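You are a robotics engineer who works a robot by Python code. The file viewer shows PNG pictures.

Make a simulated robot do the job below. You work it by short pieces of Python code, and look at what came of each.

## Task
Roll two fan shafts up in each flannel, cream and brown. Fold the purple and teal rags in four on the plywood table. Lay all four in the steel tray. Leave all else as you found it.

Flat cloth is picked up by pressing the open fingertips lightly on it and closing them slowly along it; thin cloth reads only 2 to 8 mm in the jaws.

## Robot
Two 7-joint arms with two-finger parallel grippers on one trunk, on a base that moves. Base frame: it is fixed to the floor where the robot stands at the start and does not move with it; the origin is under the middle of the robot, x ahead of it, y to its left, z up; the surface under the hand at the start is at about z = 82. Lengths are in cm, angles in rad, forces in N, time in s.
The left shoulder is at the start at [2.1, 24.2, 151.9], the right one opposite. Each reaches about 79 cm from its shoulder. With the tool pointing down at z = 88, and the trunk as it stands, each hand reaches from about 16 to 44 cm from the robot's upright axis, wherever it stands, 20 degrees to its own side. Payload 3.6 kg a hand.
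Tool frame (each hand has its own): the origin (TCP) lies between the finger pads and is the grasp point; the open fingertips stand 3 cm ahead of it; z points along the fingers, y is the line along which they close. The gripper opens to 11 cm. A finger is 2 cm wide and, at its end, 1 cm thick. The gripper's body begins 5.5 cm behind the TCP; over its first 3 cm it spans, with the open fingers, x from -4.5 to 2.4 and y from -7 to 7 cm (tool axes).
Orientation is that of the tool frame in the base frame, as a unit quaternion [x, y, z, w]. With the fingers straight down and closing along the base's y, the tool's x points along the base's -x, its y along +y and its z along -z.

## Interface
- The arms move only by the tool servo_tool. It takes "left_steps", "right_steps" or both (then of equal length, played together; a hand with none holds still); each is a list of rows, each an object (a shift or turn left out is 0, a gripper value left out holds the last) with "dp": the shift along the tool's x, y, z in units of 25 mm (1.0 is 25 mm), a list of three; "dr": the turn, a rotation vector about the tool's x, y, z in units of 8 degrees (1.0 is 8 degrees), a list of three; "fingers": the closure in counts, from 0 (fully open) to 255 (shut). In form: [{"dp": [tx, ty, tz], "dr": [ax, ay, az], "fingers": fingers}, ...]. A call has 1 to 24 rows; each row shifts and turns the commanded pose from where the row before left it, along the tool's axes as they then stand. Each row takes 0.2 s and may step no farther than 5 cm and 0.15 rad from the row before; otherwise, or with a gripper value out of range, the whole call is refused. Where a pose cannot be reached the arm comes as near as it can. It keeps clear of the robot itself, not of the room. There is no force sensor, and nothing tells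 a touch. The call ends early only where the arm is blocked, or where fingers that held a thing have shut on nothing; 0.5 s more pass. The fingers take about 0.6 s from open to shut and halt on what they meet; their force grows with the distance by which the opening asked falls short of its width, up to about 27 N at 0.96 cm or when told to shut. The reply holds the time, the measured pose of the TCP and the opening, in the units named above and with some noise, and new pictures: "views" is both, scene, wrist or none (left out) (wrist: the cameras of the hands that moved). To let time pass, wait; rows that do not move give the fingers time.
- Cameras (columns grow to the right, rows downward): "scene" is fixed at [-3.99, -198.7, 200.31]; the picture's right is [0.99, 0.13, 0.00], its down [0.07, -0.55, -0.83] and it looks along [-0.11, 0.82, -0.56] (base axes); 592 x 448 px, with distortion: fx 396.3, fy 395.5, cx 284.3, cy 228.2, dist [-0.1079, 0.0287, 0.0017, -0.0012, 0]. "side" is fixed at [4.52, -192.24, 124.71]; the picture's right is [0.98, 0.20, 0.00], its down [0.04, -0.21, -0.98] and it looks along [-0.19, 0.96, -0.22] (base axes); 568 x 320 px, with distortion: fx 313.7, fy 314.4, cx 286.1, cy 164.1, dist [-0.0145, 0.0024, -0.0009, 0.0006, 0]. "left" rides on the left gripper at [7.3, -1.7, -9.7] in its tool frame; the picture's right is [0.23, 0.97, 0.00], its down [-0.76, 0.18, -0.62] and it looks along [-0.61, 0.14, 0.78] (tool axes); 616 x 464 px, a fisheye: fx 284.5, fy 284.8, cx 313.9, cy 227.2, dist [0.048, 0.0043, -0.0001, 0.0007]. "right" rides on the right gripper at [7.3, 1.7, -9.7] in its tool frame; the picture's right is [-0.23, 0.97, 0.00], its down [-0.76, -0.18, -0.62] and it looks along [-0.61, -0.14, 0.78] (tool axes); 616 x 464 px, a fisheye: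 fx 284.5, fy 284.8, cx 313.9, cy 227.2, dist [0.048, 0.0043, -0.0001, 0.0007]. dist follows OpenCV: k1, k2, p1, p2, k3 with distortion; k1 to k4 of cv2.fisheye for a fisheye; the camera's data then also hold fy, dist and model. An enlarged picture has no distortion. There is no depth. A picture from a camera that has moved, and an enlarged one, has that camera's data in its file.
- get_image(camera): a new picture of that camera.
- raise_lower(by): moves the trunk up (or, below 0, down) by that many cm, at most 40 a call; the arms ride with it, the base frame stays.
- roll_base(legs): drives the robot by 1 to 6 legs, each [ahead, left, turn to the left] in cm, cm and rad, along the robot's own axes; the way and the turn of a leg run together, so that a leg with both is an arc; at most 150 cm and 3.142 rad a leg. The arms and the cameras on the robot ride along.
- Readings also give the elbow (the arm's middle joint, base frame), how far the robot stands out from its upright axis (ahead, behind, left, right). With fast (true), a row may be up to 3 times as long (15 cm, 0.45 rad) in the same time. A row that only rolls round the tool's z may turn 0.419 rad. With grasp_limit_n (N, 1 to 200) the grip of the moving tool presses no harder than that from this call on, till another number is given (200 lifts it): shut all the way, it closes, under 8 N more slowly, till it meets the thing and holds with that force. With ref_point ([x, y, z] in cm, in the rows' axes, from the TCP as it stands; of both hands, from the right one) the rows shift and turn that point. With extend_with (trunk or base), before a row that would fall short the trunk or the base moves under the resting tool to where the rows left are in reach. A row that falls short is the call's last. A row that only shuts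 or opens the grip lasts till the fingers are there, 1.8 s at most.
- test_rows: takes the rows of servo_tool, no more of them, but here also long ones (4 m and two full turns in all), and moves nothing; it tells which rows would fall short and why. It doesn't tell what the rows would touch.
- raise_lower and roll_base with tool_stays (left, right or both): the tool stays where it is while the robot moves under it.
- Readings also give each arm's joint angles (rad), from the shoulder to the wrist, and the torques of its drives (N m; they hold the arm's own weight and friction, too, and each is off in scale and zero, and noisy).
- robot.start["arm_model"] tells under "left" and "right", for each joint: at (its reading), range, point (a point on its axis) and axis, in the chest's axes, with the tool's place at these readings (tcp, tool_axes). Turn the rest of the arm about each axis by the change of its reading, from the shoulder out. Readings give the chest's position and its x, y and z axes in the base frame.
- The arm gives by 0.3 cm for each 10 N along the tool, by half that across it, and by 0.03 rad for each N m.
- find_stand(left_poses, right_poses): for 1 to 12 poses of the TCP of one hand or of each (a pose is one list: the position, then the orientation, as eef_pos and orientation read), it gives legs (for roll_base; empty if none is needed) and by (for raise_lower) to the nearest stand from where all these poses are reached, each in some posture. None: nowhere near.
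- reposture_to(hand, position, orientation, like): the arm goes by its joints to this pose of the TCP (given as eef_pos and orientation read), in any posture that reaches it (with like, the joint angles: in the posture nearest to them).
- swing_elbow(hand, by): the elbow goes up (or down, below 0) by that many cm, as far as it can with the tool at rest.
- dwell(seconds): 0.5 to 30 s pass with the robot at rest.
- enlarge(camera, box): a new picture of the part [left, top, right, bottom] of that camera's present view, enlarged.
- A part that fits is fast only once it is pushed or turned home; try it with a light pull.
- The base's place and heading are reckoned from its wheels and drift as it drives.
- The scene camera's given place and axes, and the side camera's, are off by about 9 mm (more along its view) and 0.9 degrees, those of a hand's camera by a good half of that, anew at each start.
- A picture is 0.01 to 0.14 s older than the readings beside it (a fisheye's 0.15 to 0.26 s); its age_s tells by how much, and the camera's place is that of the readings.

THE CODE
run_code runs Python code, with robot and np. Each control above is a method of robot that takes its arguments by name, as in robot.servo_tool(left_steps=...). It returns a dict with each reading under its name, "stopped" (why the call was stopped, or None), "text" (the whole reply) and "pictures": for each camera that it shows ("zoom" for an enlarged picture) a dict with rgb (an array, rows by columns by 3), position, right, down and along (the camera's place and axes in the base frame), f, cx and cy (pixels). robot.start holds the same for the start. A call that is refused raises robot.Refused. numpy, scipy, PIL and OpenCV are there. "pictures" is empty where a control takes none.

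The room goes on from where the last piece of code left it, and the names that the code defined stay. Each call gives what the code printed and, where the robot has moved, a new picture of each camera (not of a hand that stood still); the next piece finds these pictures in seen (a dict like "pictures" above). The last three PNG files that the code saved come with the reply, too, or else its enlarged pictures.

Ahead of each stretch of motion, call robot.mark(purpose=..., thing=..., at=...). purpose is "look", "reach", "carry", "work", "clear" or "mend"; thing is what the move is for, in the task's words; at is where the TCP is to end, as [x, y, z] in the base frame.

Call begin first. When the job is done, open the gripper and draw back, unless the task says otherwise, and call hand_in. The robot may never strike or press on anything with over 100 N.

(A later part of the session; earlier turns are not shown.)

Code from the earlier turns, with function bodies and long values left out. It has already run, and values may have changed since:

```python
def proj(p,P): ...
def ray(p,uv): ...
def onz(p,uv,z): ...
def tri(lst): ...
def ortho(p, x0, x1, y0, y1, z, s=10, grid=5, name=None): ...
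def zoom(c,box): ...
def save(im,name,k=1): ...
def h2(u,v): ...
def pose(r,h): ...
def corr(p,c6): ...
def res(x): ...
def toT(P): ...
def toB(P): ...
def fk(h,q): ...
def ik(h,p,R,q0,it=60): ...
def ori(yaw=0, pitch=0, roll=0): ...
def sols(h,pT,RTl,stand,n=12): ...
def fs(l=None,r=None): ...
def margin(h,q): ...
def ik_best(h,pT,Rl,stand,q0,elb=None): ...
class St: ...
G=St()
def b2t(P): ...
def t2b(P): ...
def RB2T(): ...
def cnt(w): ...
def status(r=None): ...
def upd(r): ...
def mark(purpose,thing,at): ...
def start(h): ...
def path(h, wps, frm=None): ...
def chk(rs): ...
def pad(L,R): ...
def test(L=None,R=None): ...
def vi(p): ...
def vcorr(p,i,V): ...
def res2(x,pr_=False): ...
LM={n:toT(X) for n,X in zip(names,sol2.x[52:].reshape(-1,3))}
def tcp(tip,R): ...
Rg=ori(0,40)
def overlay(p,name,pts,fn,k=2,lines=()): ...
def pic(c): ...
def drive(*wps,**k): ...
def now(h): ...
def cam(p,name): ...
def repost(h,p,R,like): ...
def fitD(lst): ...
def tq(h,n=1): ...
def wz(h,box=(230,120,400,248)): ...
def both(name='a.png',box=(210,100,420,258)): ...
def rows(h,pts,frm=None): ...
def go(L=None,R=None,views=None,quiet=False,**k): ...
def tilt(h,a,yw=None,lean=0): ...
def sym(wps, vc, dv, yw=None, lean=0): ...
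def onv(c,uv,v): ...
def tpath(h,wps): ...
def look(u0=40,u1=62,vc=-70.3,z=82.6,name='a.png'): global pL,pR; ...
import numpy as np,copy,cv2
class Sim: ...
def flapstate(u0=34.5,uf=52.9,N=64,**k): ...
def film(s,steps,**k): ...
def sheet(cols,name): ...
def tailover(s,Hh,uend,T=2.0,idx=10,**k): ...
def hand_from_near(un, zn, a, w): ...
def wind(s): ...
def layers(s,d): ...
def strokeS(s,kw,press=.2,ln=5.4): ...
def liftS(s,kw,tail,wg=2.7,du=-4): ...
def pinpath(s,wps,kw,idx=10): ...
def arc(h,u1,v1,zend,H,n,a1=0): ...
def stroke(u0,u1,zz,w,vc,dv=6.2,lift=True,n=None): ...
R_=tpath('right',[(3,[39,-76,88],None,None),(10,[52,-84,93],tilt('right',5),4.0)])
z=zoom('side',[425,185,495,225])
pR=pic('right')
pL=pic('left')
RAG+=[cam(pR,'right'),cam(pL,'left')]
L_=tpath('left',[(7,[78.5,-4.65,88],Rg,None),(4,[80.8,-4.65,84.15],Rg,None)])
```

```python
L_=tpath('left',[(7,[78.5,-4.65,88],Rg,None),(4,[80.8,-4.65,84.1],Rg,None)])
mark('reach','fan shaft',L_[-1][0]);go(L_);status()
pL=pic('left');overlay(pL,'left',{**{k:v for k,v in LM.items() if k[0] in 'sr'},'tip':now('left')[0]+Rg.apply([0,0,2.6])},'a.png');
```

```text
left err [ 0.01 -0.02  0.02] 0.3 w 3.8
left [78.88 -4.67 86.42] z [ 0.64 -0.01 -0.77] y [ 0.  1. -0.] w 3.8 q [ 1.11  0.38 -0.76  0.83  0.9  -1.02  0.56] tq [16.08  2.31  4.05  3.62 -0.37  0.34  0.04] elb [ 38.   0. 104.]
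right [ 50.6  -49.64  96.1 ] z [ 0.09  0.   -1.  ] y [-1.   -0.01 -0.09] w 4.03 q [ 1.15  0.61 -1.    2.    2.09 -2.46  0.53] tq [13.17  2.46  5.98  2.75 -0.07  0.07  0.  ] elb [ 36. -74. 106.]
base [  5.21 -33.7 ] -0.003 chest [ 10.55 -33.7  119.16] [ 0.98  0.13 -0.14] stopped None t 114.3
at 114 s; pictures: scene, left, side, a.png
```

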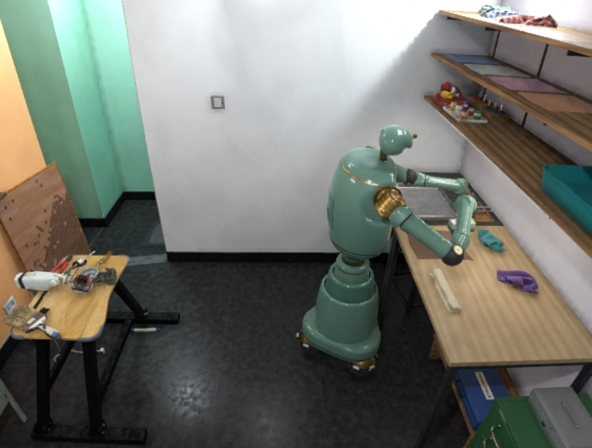

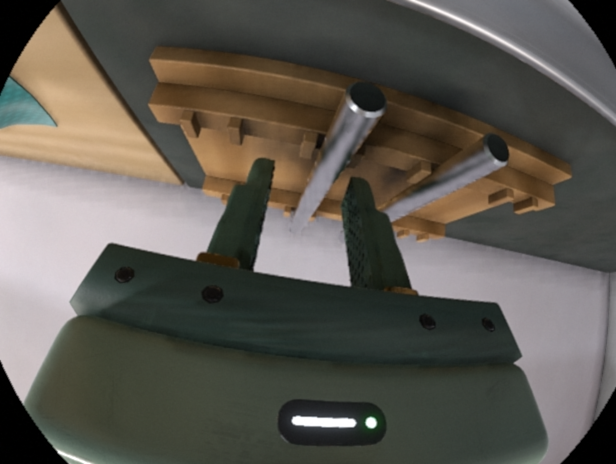

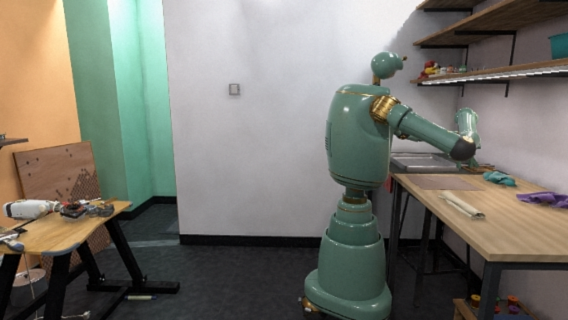

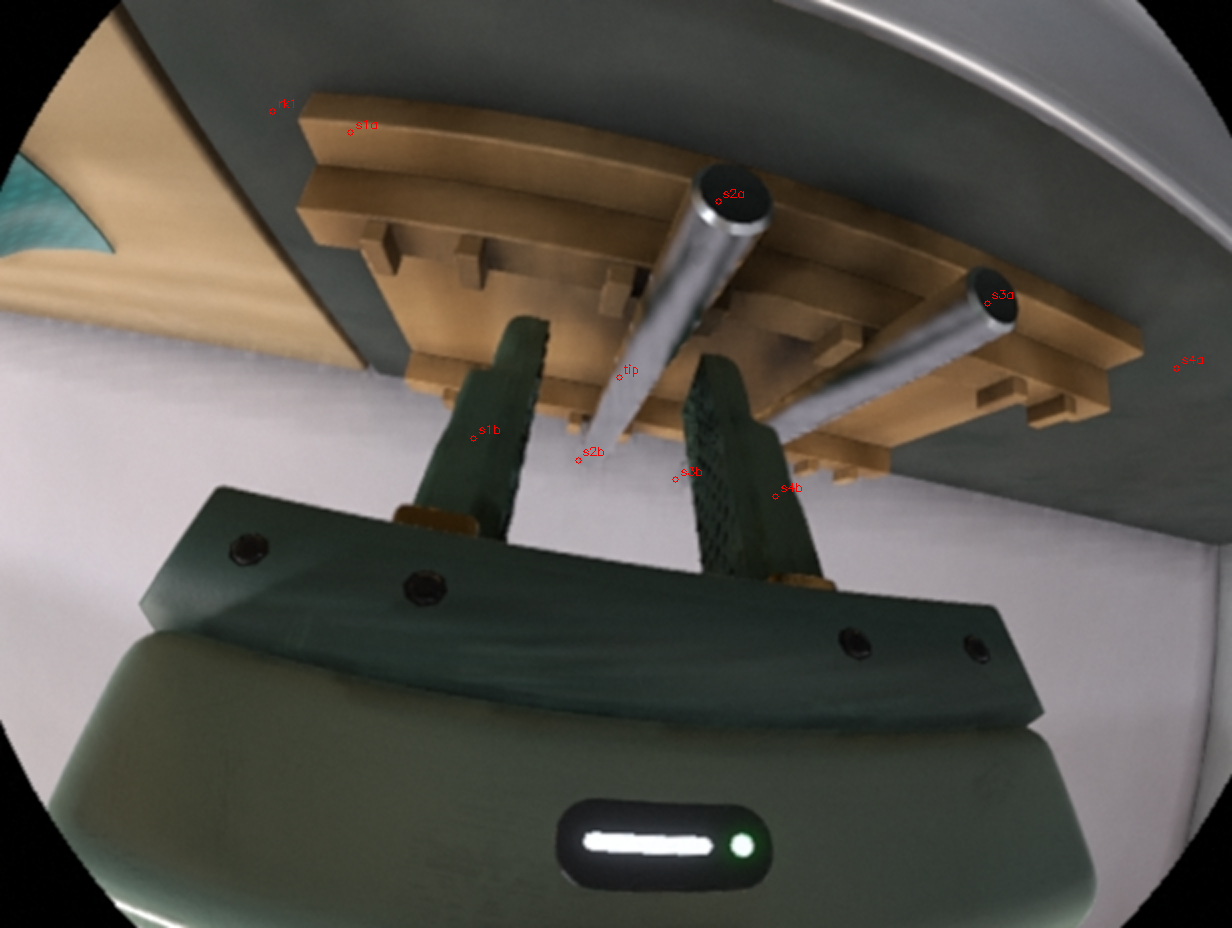

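```python
YW=-1.5;Lp=ori(-90+YW,40)
def fetch(u,vc):
    p,R=start('left');mark('reach','fan shaft',p);go(L=[(p,R,0)])
    assert G.r['left_grip_width']>.8
    t=p+R.apply([0,0,3]);tip=np.array([u,vc+1.65,82.72])
    L_=tpath('left',[(3,t+[-.8,0,4.5],Rg,None),(6,[66,-18,91],ori(-45,40),None),(6,tip+[.3,.5,4.5],Lp,None),(3,tip+[0,0,1.5],Lp,None)])
    test(L_);mark('carry','fan shaft onto the brown flannel',L_[-1][0]);go(L_);status();return tip
tipL=fetch(55.3,-34.05)
pR=pic('right');pL=pic('left');cR,cL=cam(pR,'right'),cam(pL,'left')
save(pR,'a.png',2);save(pL,'b.png',2)
ortho(cR,32,68,-52,-16,82,s=22,grid=2,name='c.png');
```

```text
left err [-0.04  0.07 -0.02] 0.4 w 1.13
left 18 (np.float64(3.92), np.float64(0.135)) every row is in reach
left err [-0.04  0.02 -0.07] 0.2 w 1.13
left [ 55.31 -30.45  86.45] z [-0.01 -0.64 -0.77] y [ 1.   -0.02  0.  ] w 1.13 q [ 0.91  0.43 -0.94  1.54  1.76 -1.45 -0.42] tq [13.62 -0.14  6.19  3.54  0.71  0.64  0.04] elb [34.  2. 99.]
right [ 50.6  -49.65  96.09] z [ 0.09  0.   -1.  ] y [-1.   -0.01 -0.09] w 4.03 q [ 1.15  0.61 -1.    2.    2.09 -2.46  0.53] tq [13.39  2.7   6.04  2.69 -0.1   0.07 -0.01] elb [ 36. -74. 106.]
base [  5.21 -33.7 ] -0.003 chest [ 10.55 -33.71 119.17] [ 0.98  0.13 -0.14] stopped None t 118.8
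at 119 s; pictures: scene, left, side, a.png, b.png, c.png
```

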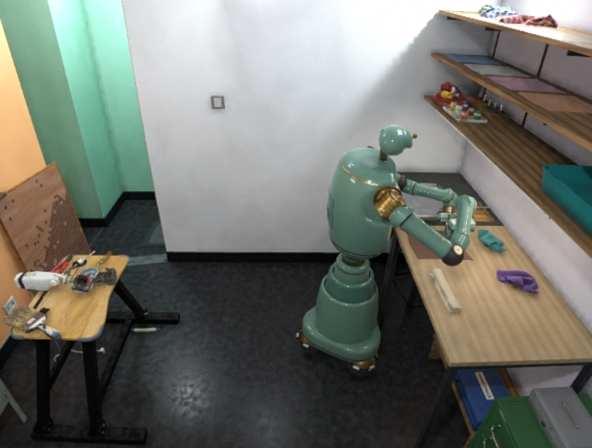

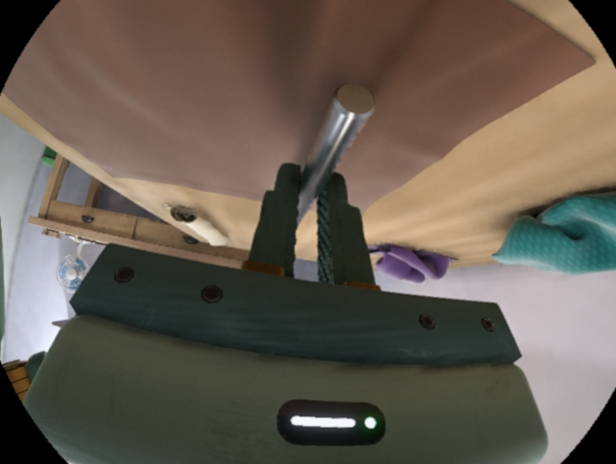

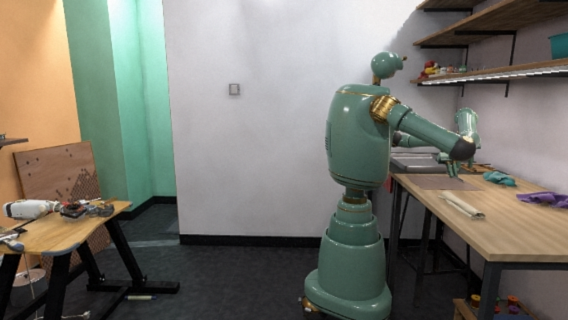

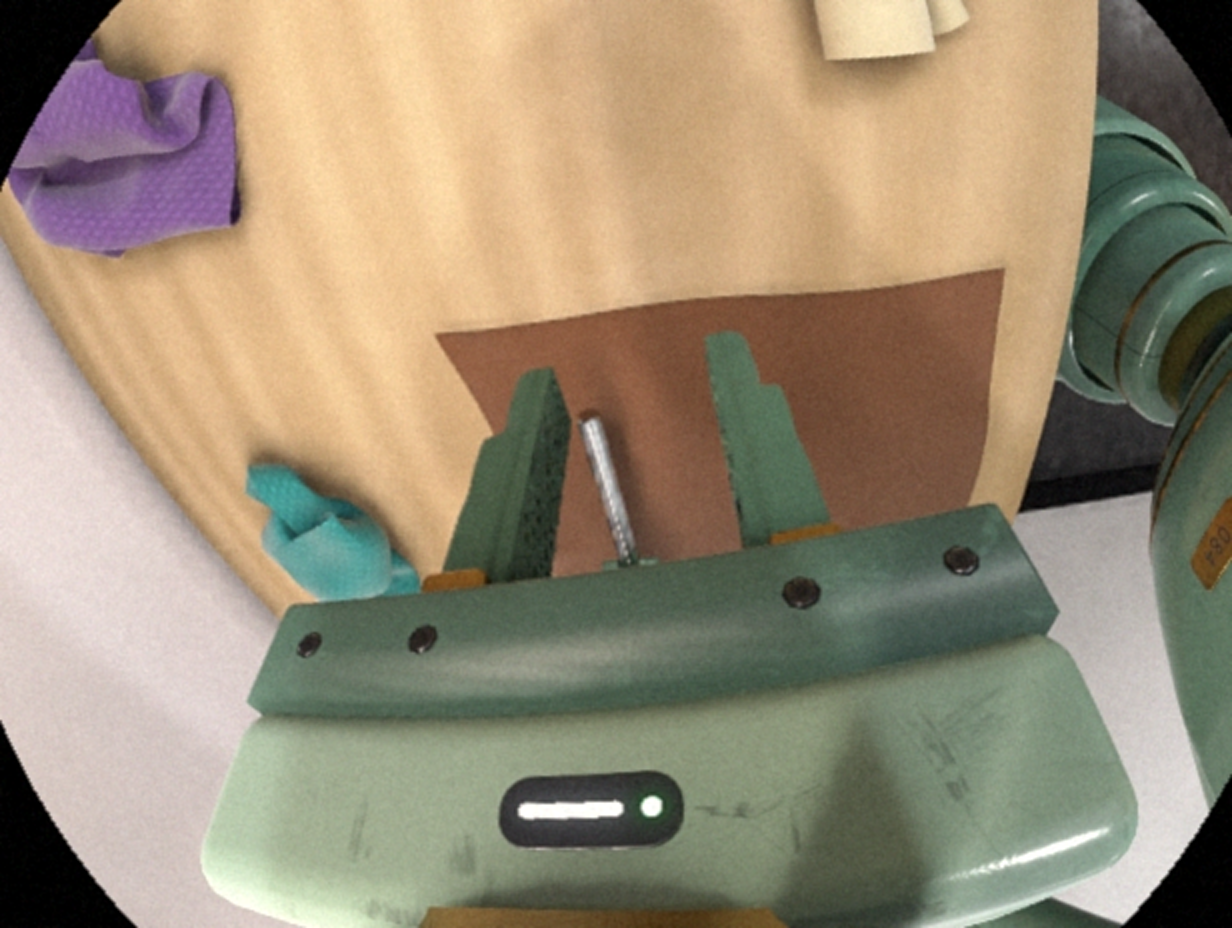

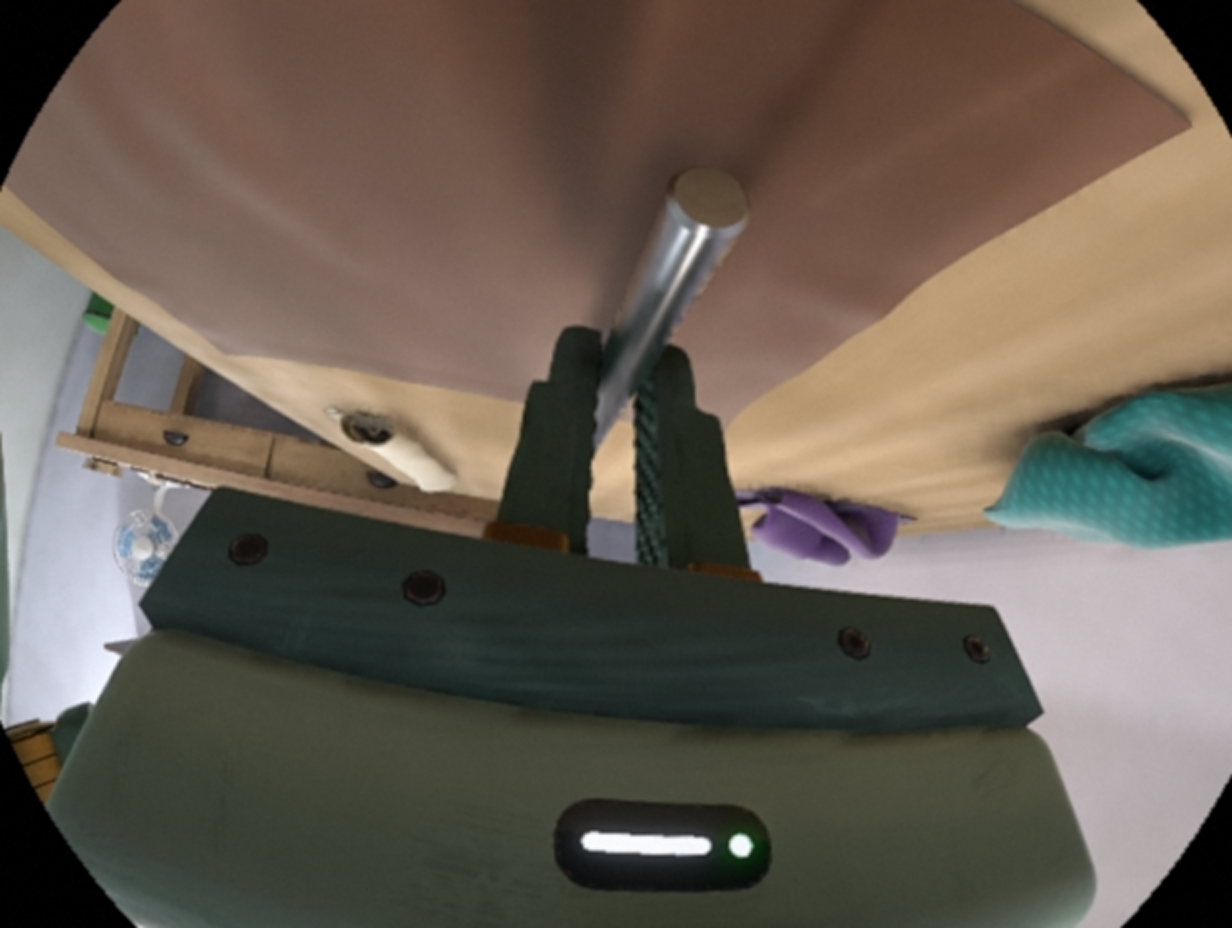

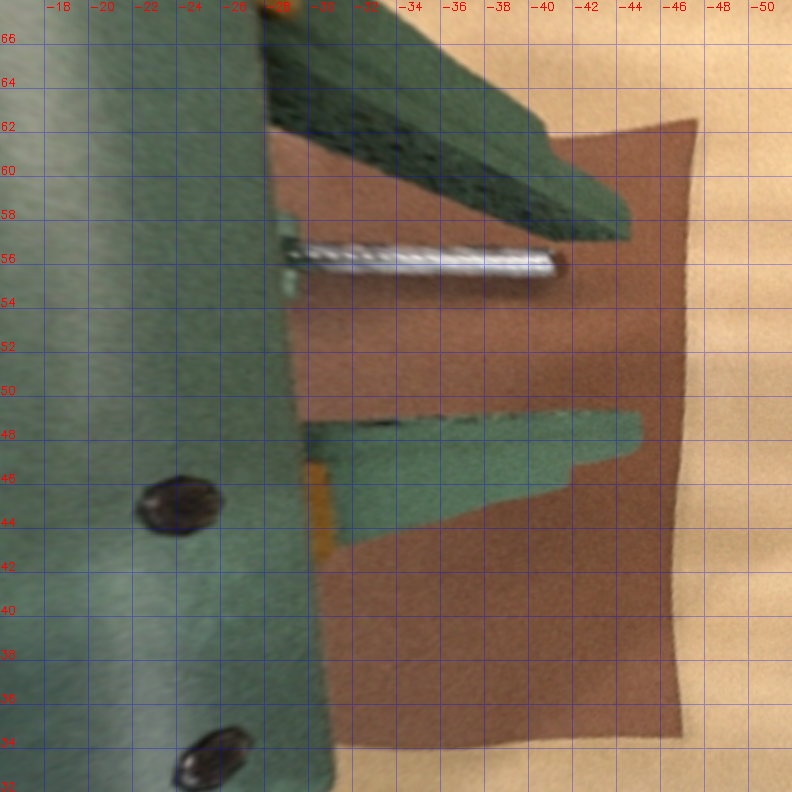

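```python
zc=zoom('left',(150,185,240,253));save(zc,'c.png',1.5)
print('right end',onz(cR,h2(589,417),84.5),'left end',onz(cL,h2(709,197),84.55))
def setdown(tip):
    q=tcp(tip,Lp);L_=path('left',[(3,q,Lp,None),(1,q,Lp,1.7),(1,q,Lp,None)])
    mark('carry','fan shaft onto the brown flannel',q);go(L_)
tipL=np.array([55.3,-32.55,82.65]);setdown(tipL)
L_=tpath('left',[(2,tipL+[0,0,3],Lp,None),(6,[64,-17,91],ori(-46,40),3.7),(6,[78.3,.1,88.3],Rg,None),(4,[81.0,.2,84.1],Rg,None)])
test(L_);mark('reach','fan shaft',L_[-1][0]);go(L_);status()
pL=pic('left');overlay(pL,'left',{**{k:v for k,v in LM.items() if k[0] in 'sr'},'tip':now('left')[0]+Rg.apply([0,0,2.6])},'a.png');
```

```text
right end [[ 55.18 -42.98  84.5 ]] left end [[ 55.47 -24.42  84.55]]
left err [-0.05  0.02 -0.01] 0.0 w 1.62
left 18 (np.float64(4.48), np.float64(0.134)) every row is in reach
left err [ 0.01  0.01 -0.02] 0.3 w 3.74
left [79.08  0.21 86.38] z [ 0.64 -0.01 -0.77] y [ 0.  1. -0.] w 3.74 q [ 1.13  0.43 -0.74  0.74  0.99 -0.96  0.39] tq [16.41  3.21  3.62  3.38 -0.25  0.42  0.06] elb [ 38.   2. 105.]
right [ 50.6  -49.64  96.1 ] z [ 0.09  0.   -1.  ] y [-1.   -0.01 -0.09] w 4.03 q [ 1.16  0.61 -1.    2.    2.09 -2.46  0.53] tq [13.14  2.57  6.07  2.65 -0.1   0.09 -0.01] elb [ 36. -74. 106.]
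base [  5.21 -33.7 ] -0.003 chest [ 10.57 -33.7  119.12] [ 0.98  0.13 -0.14] stopped None t 124.1
at 124 s; pictures: scene, left, side, c.png, a.png
```

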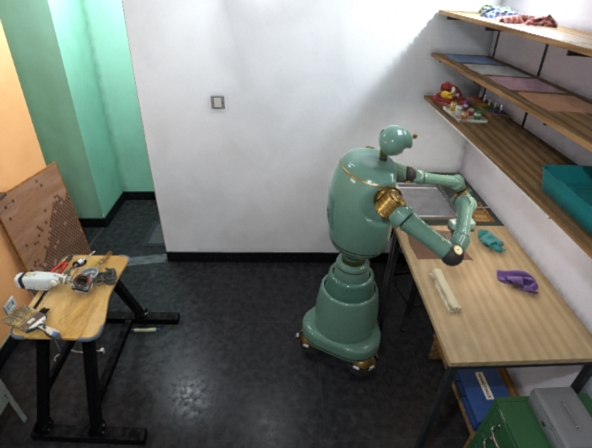

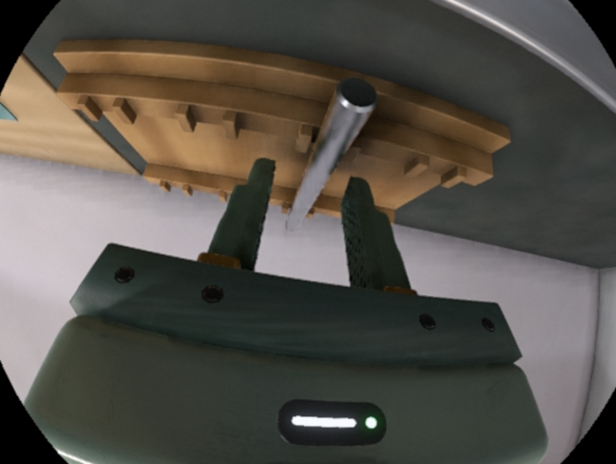

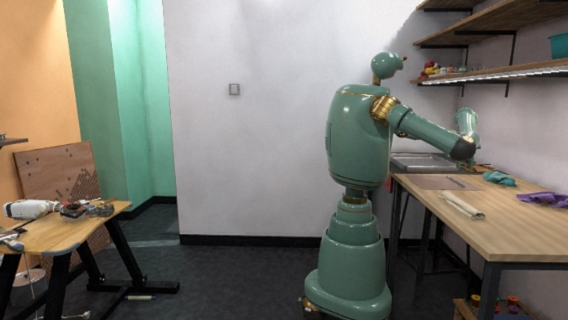

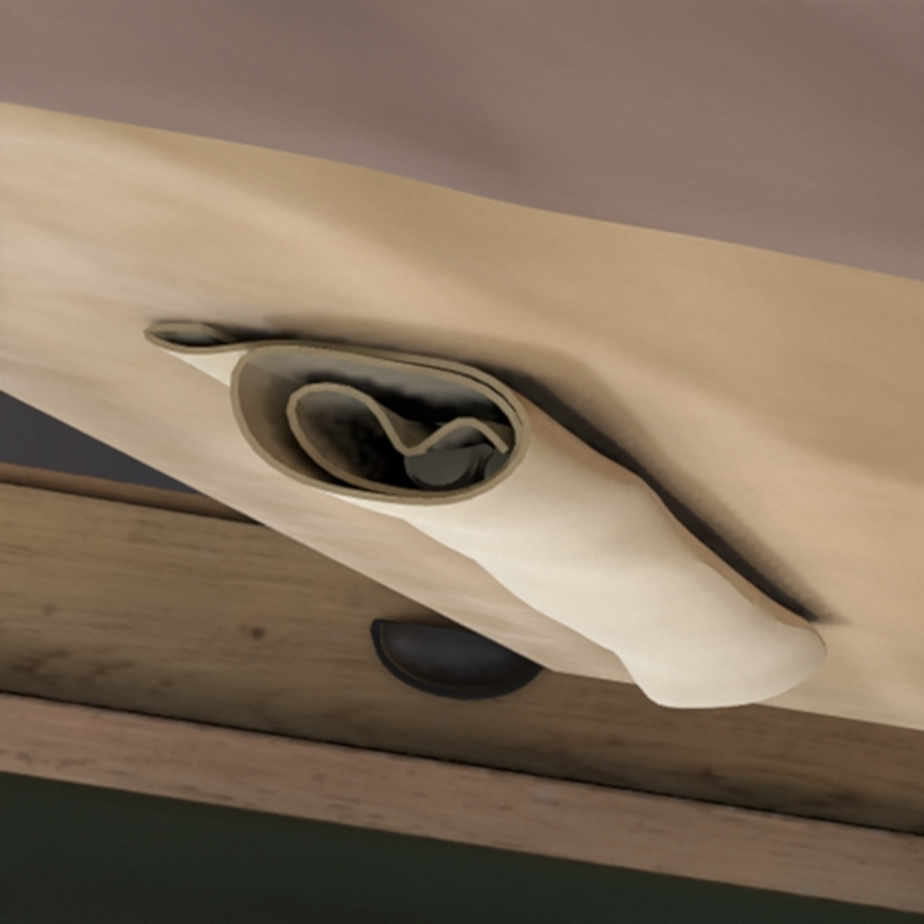

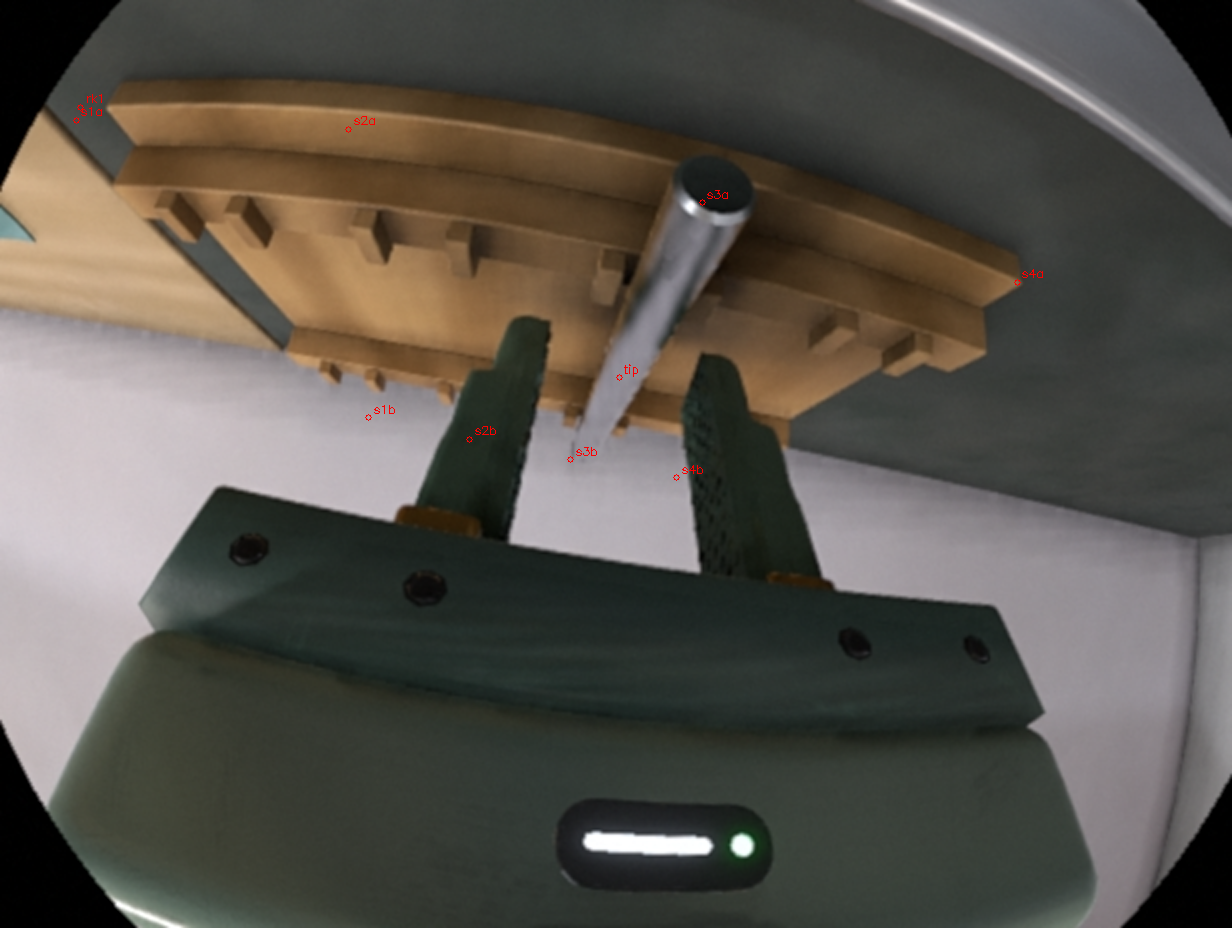

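```python
pR=pic('right');cR=cam(pR,'right');ortho(cR,46,66,-50,-22,82.6,s=28,grid=1,name='c.png')
tipL=fetch(52.7,-34.15)
pR=pic('right');pL=pic('left');cR,cL=cam(pR,'right'),cam(pL,'left')
save(pR,'a.png',2);save(pL,'b.png',2)
```

```text
left err [-0.    0.07  0.07] 0.1 w 1.13
left 18 (np.float64(4.76), np.float64(0.135)) every row is in reach
left err [-0.08  0.09 -0.02] 0.2 w 1.13
left [ 52.67 -30.48  86.5 ] z [-0.02 -0.64 -0.76] y [ 1.   -0.03  0.  ] w 1.13 q [ 0.86  0.48 -0.94  1.66  1.73 -1.45 -0.36] tq [12.65 -0.45  6.    3.64  0.64  0.7   0.04] elb [33.  3. 98.]
right [ 50.6  -49.65  96.1 ] z [ 0.09  0.   -1.  ] y [-1.   -0.01 -0.09] w 4.03 q [ 1.16  0.61 -1.    2.    2.09 -2.46  0.53] tq [13.18  2.6   6.1   2.78 -0.08  0.06  0.  ] elb [ 36. -74. 106.]
base [  5.21 -33.7 ] -0.003 chest [ 10.57 -33.7  119.12] [ 0.98  0.13 -0.14] stopped None t 129.0
at 129 s; pictures: scene, left, side, c.png, a.png, b.png
```

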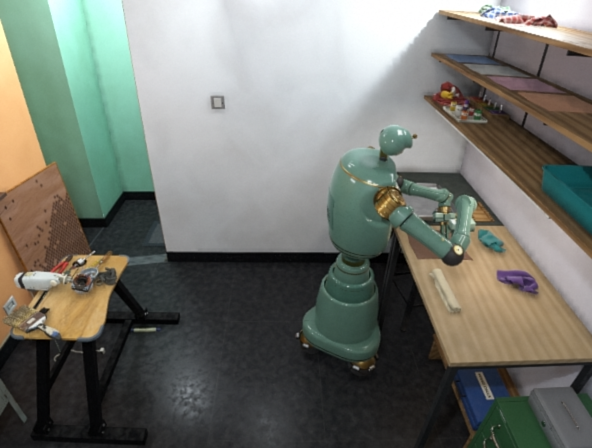

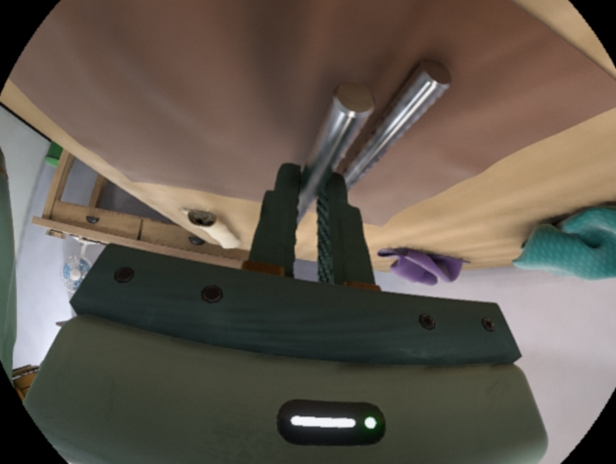

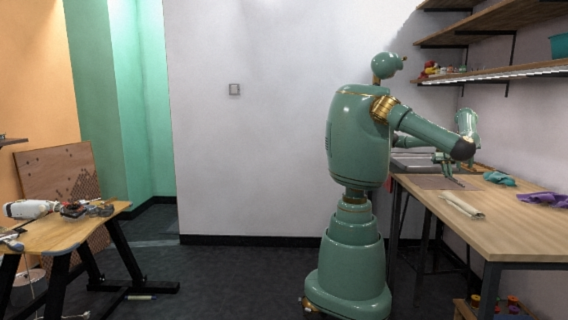

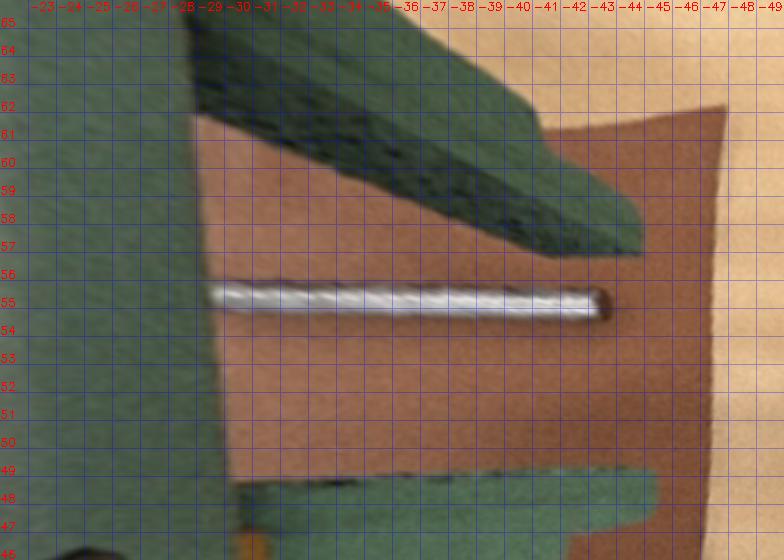

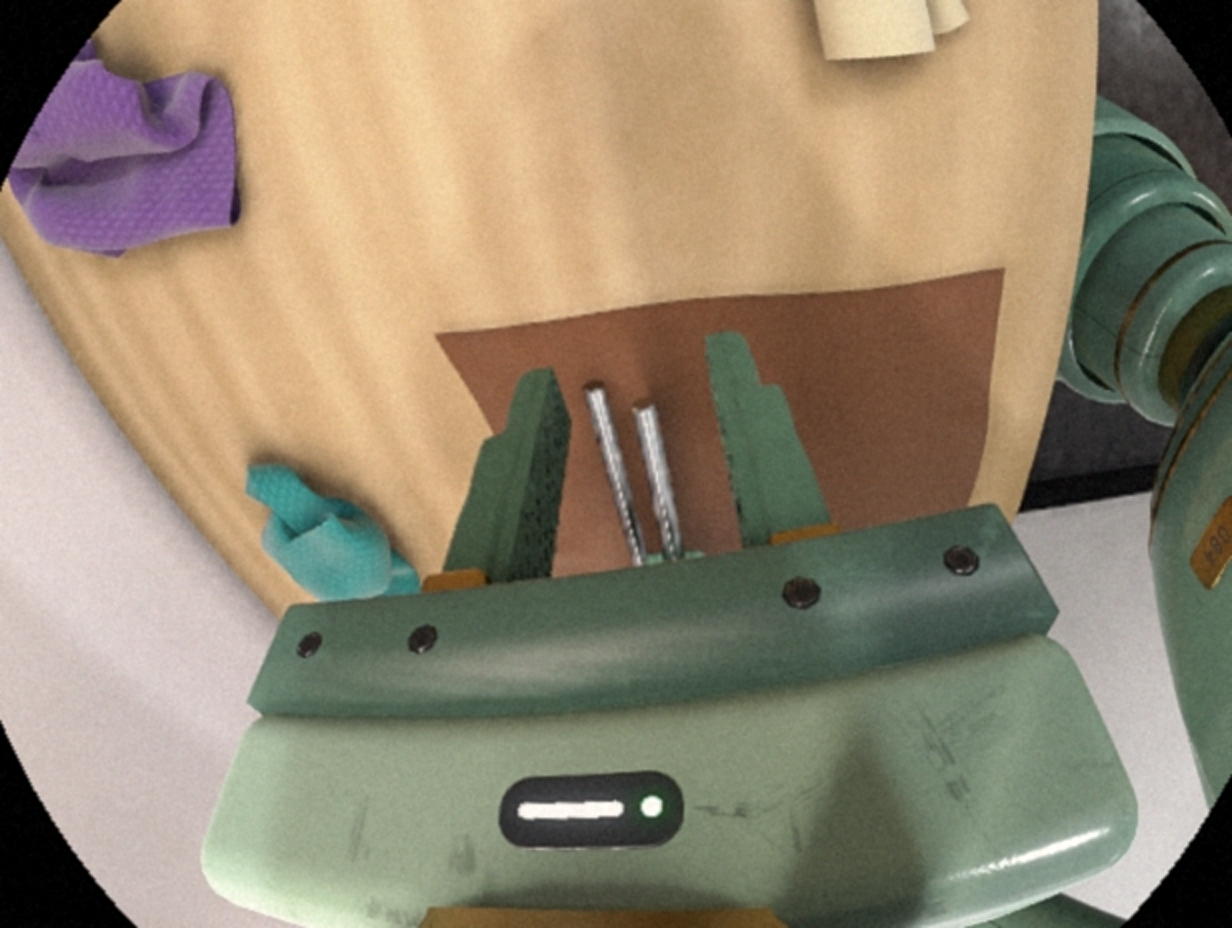

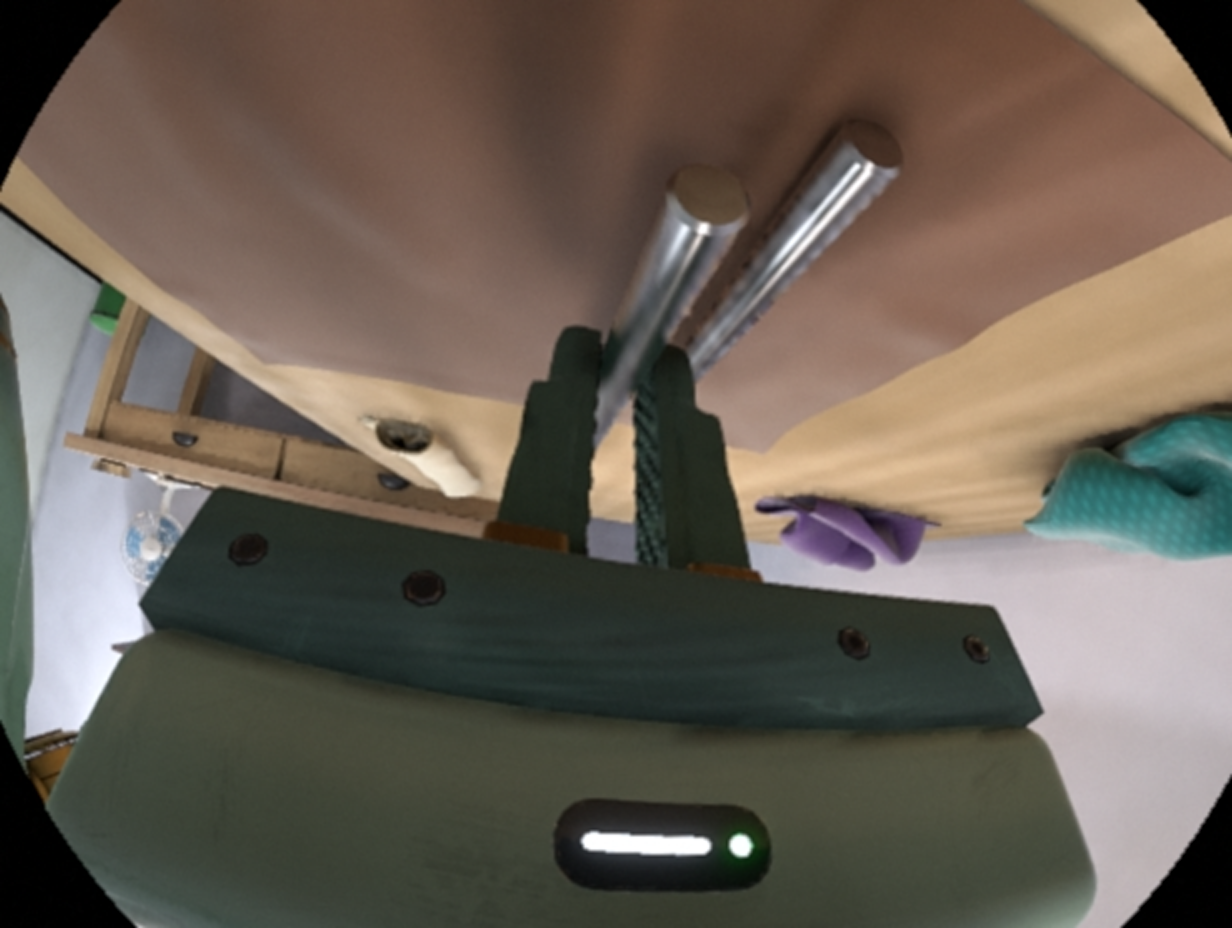

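```python
tipL=np.array([52.8,-32.55,82.65]);setdown(tipL)
L_=tpath('left',[(2,tipL+[0,0,3],Lp,None),(6,[59.6,-27.3,85.5],tilt('left',0),3.8)])
R_=tpath('right',[(1,None,None,None),(7,[59.3,-41.3,85.5],tilt('right',0),3.8)])
test(L_,R_)
mark('reach','far edge of the brown flannel',L_[-1][0]);go(L_,R_);status()
look(u0=46,u1=68,vc=-34.2,z=82.0)
```

```text
left err [ 0.02  0.05 -0.01] 0.1 w 1.62
left 8 (np.float64(2.17), np.float64(0.116)) right 8 (np.float64(3.58), np.float64(0.013)) every row is in reach
left err [-0.08  0.05  0.08] 0.1 w 3.74
right err [-0.05  0.05  0.04] 0.2 w 3.73
left [ 59.52 -27.25  88.58] z [-0.  0. -1.] y [ 1.   -0.03 -0.  ] w 3.74 q [ 1.31  0.25 -1.28  1.3   1.8  -1.99  0.04] tq [14.94 -0.96  5.99  1.86 -0.23  0.06  0.05] elb [ 41.  -4. 107.]
right [ 59.25 -41.25  88.54] z [ 0. -0. -1.] y [-1.    0.02 -0.  ] w 3.73 q [ 1.09  0.17 -0.91  1.33  1.68 -2.34  0.16] tq [15.64  0.32  5.05  4.75 -0.06  0.12 -0.01] elb [ 39. -61. 102.]
base [  5.21 -33.7 ] -0.003 chest [ 10.51 -33.72 119.14] [ 0.98  0.13 -0.14] stopped None t 132.5
at 132 s; pictures: scene, right, left, side, a.png
```

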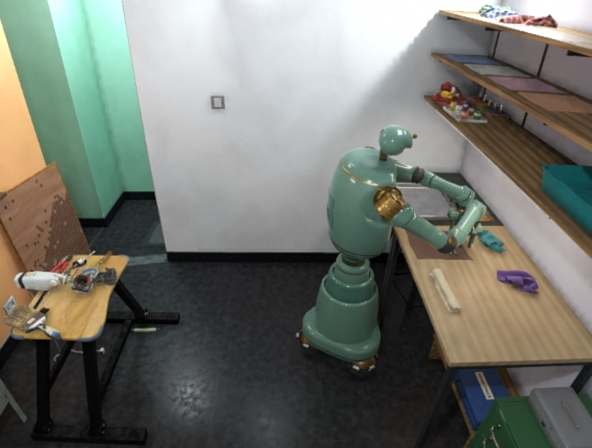

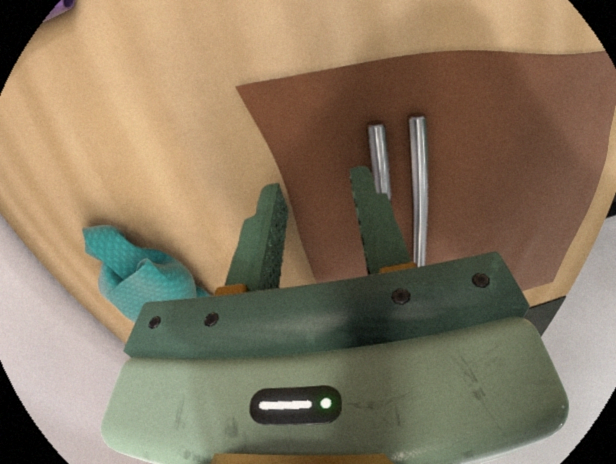

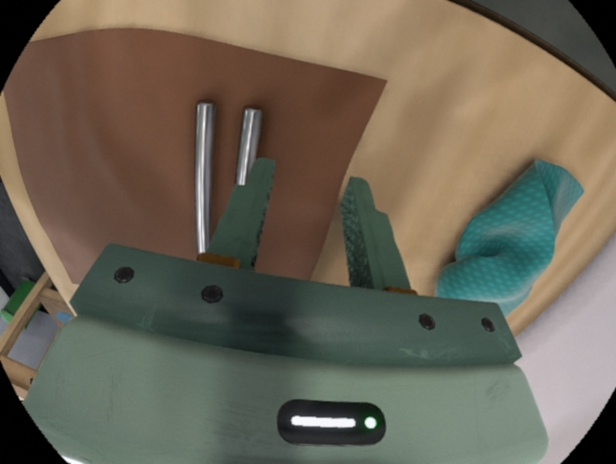

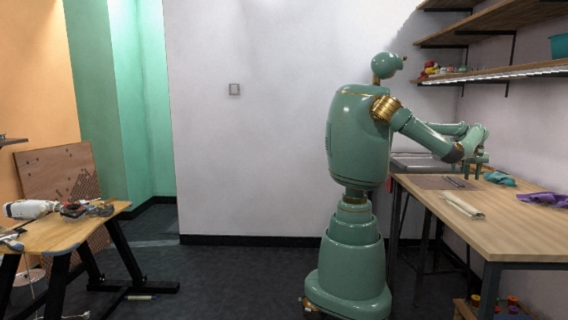

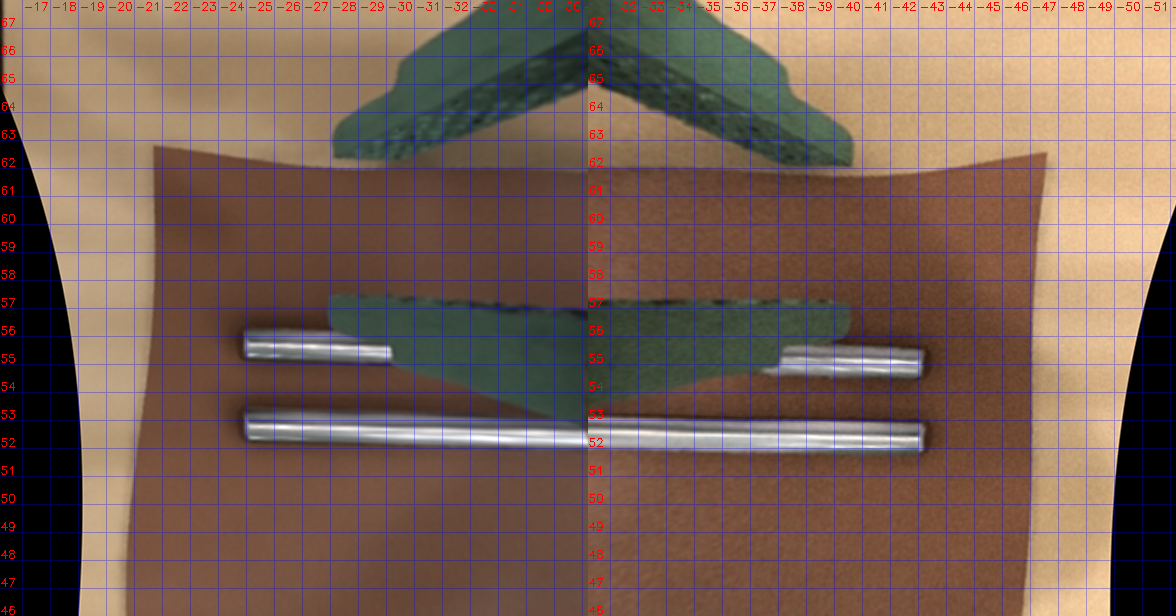

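```python
L_=tpath('left',[(2,[59.75,-27.3,82.6],None,None),(2,[59.75,-27.3,81.75],None,None)])
R_=tpath('right',[(2,[59.4,-41.3,82.6],None,None),(2,[59.4,-41.3,81.75],None,None)])
mark('reach','far edge of the brown flannel',L_[-1][0]);go(L_,R_)
e=[now(h)[0][2]-G.cmd[h][0][2] for h in('left','right')];print(e)
zl,zr_=[81.75+np.clip(x-.22,-.2,.2) for x in e]
L_=tpath('left',[(7,[58.1,-27.26,zl],None,0)]);R_=tpath('right',[(7,[57.75,-41.26,zr_],None,0)])
mark('work','pinch the far edge of the brown flannel',L_[-1][0]);go(L_,R_);status()
both();
```

```text
left err [-0.06  0.02  0.28] 0.1 w 3.74
right err [-0.06  0.02  0.22] 0.3 w 3.73
[np.float64(0.2799999999999869), np.float64(0.21999999999998465)]
left err [0.04 0.01 0.21] 0.1 w 0.22
right err [0.08 0.03 0.23] 0.3 w 0.23
left [ 58.14 -27.25  85.02] z [ 0. -0. -1.] y [ 1.   -0.03  0.  ] w 0.22 q [ 1.23  0.27 -1.3   1.32  1.71 -1.92  0.02] tq [13.26 -1.77  4.95  1.05  0.34 -0.09  0.01] elb [ 40.  -4. 105.]
right [ 57.83 -41.23  84.98] z [ 0.  0. -1.] y [-1.    0.03 -0.  ] w 0.23 q [ 1.    0.18 -0.92  1.36  1.57 -2.25  0.1 ] tq [11.89  1.1   3.15  3.58  0.25 -0.03  0.03] elb [ 37. -61. 100.]
base [  5.21 -33.69] -0.003 chest [ 10.53 -33.67 119.13] [ 0.98  0.13 -0.14] stopped None t 135.5
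at 136 s; pictures: scene, right, left, side, a.png
```

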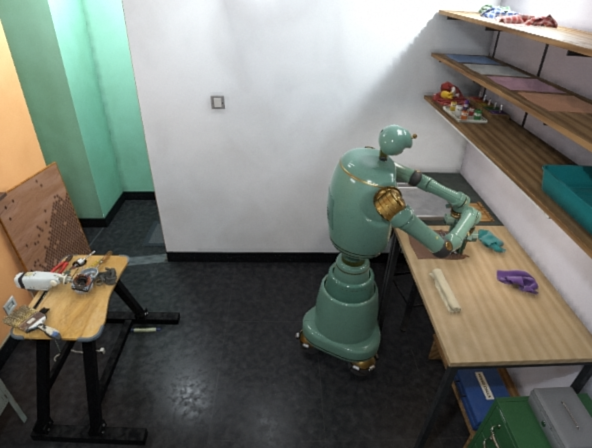

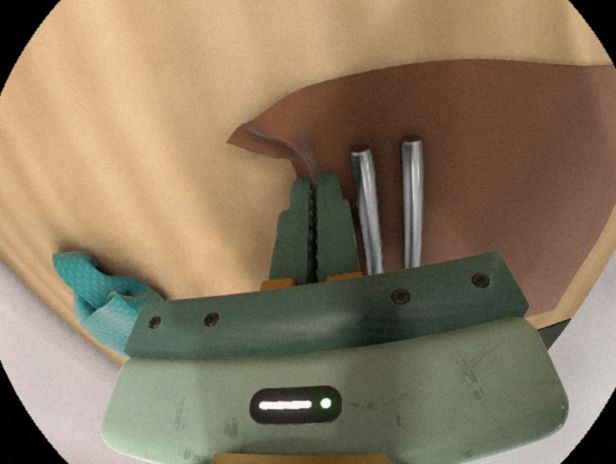

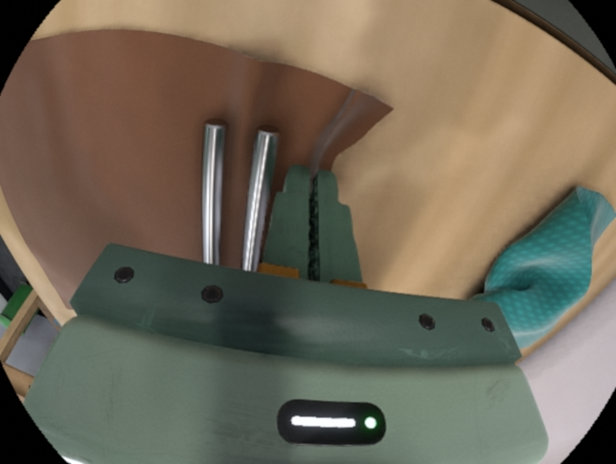

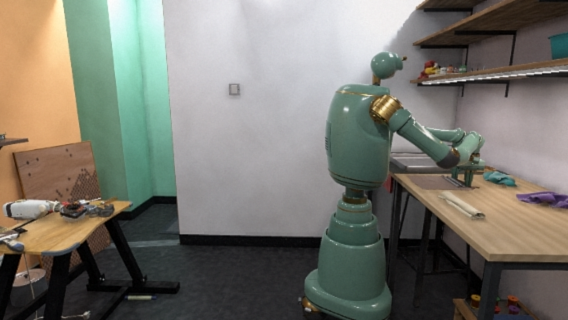

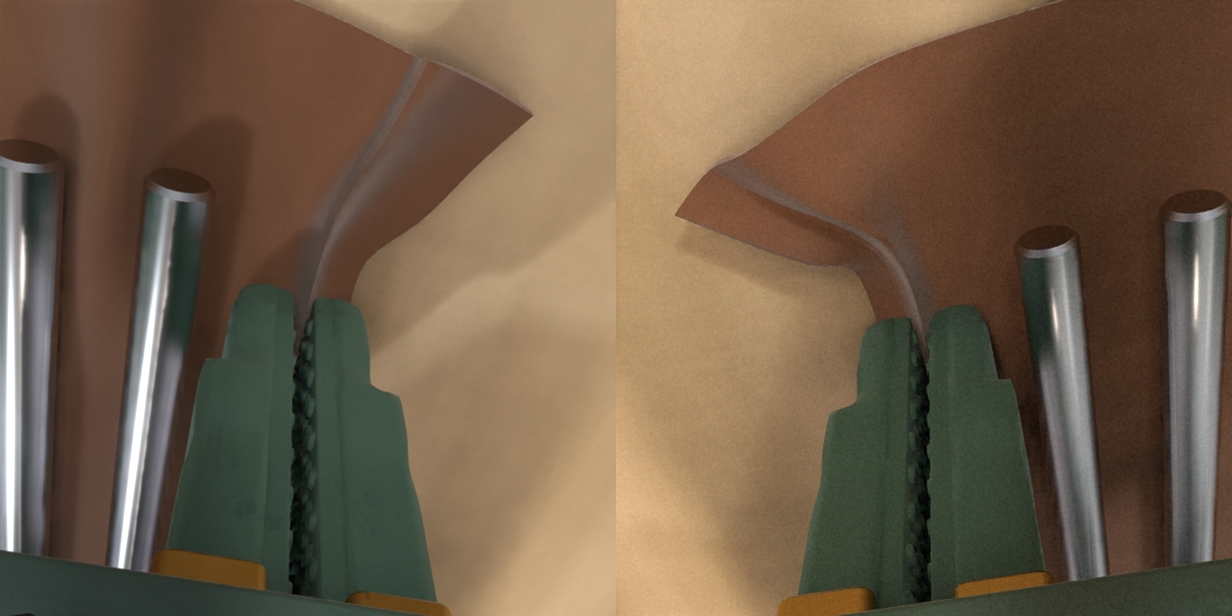

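```python
L_=tpath('left',[(3,[57.7,-27.25,84.1],tilt('left',10),None),(3,[55.8,-27.2,85.0],tilt('left',27),None),(3,[53.0,-27.1,84.7],tilt('left',47),None)])
R_=tpath('right',[(3,[57.35,-41.25,84.1],tilt('right',10),None),(3,[55.45,-41.2,85.0],tilt('right',27),None),(3,[52.65,-41.1,84.7],tilt('right',47),None)])
test(L_,R_)
mark('work','fold the brown flannel over the shafts',L_[-1][0]);go(L_,R_);status()
both(box=(190,50,430,230));look(u0=44,u1=62,vc=-34.2,name='b.png')
```

```text
left 9 (np.float64(1.37), np.float64(0.116)) right 9 (np.float64(1.37), np.float64(0.116)) every row is in reach
left err [-0.02  0.1   0.  ] 0.0 w 0.22
right err [-0.04  0.04  0.  ] 0.2 w 0.23
left [ 50.79 -26.94  86.75] z [ 0.73 -0.02 -0.68] y [ 0.68 -0.02  0.73] w 0.22 q [ 1.    0.5  -1.51  2.1   0.69 -1.93  0.56] tq [10.5  -1.46  5.73  2.46 -0.98 -0.36 -0.04] elb [ 34.   3. 100.]
right [ 50.42 -41.    86.75] z [ 0.73 -0.02 -0.68] y [-0.68  0.02 -0.73] w 0.23 q [ 0.72  0.42 -1.23  2.1   0.57 -2.01  0.37] tq [ 9.99  0.66  4.59  5.01 -0.6  -0.22 -0.01] elb [ 29. -68.  95.]
base [  5.21 -33.69] -0.003 chest [ 10.56 -33.68 119.15] [ 0.98  0.13 -0.14] stopped None t 137.9
at 138 s; pictures: scene, right, left, side, a.png, b.png
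```

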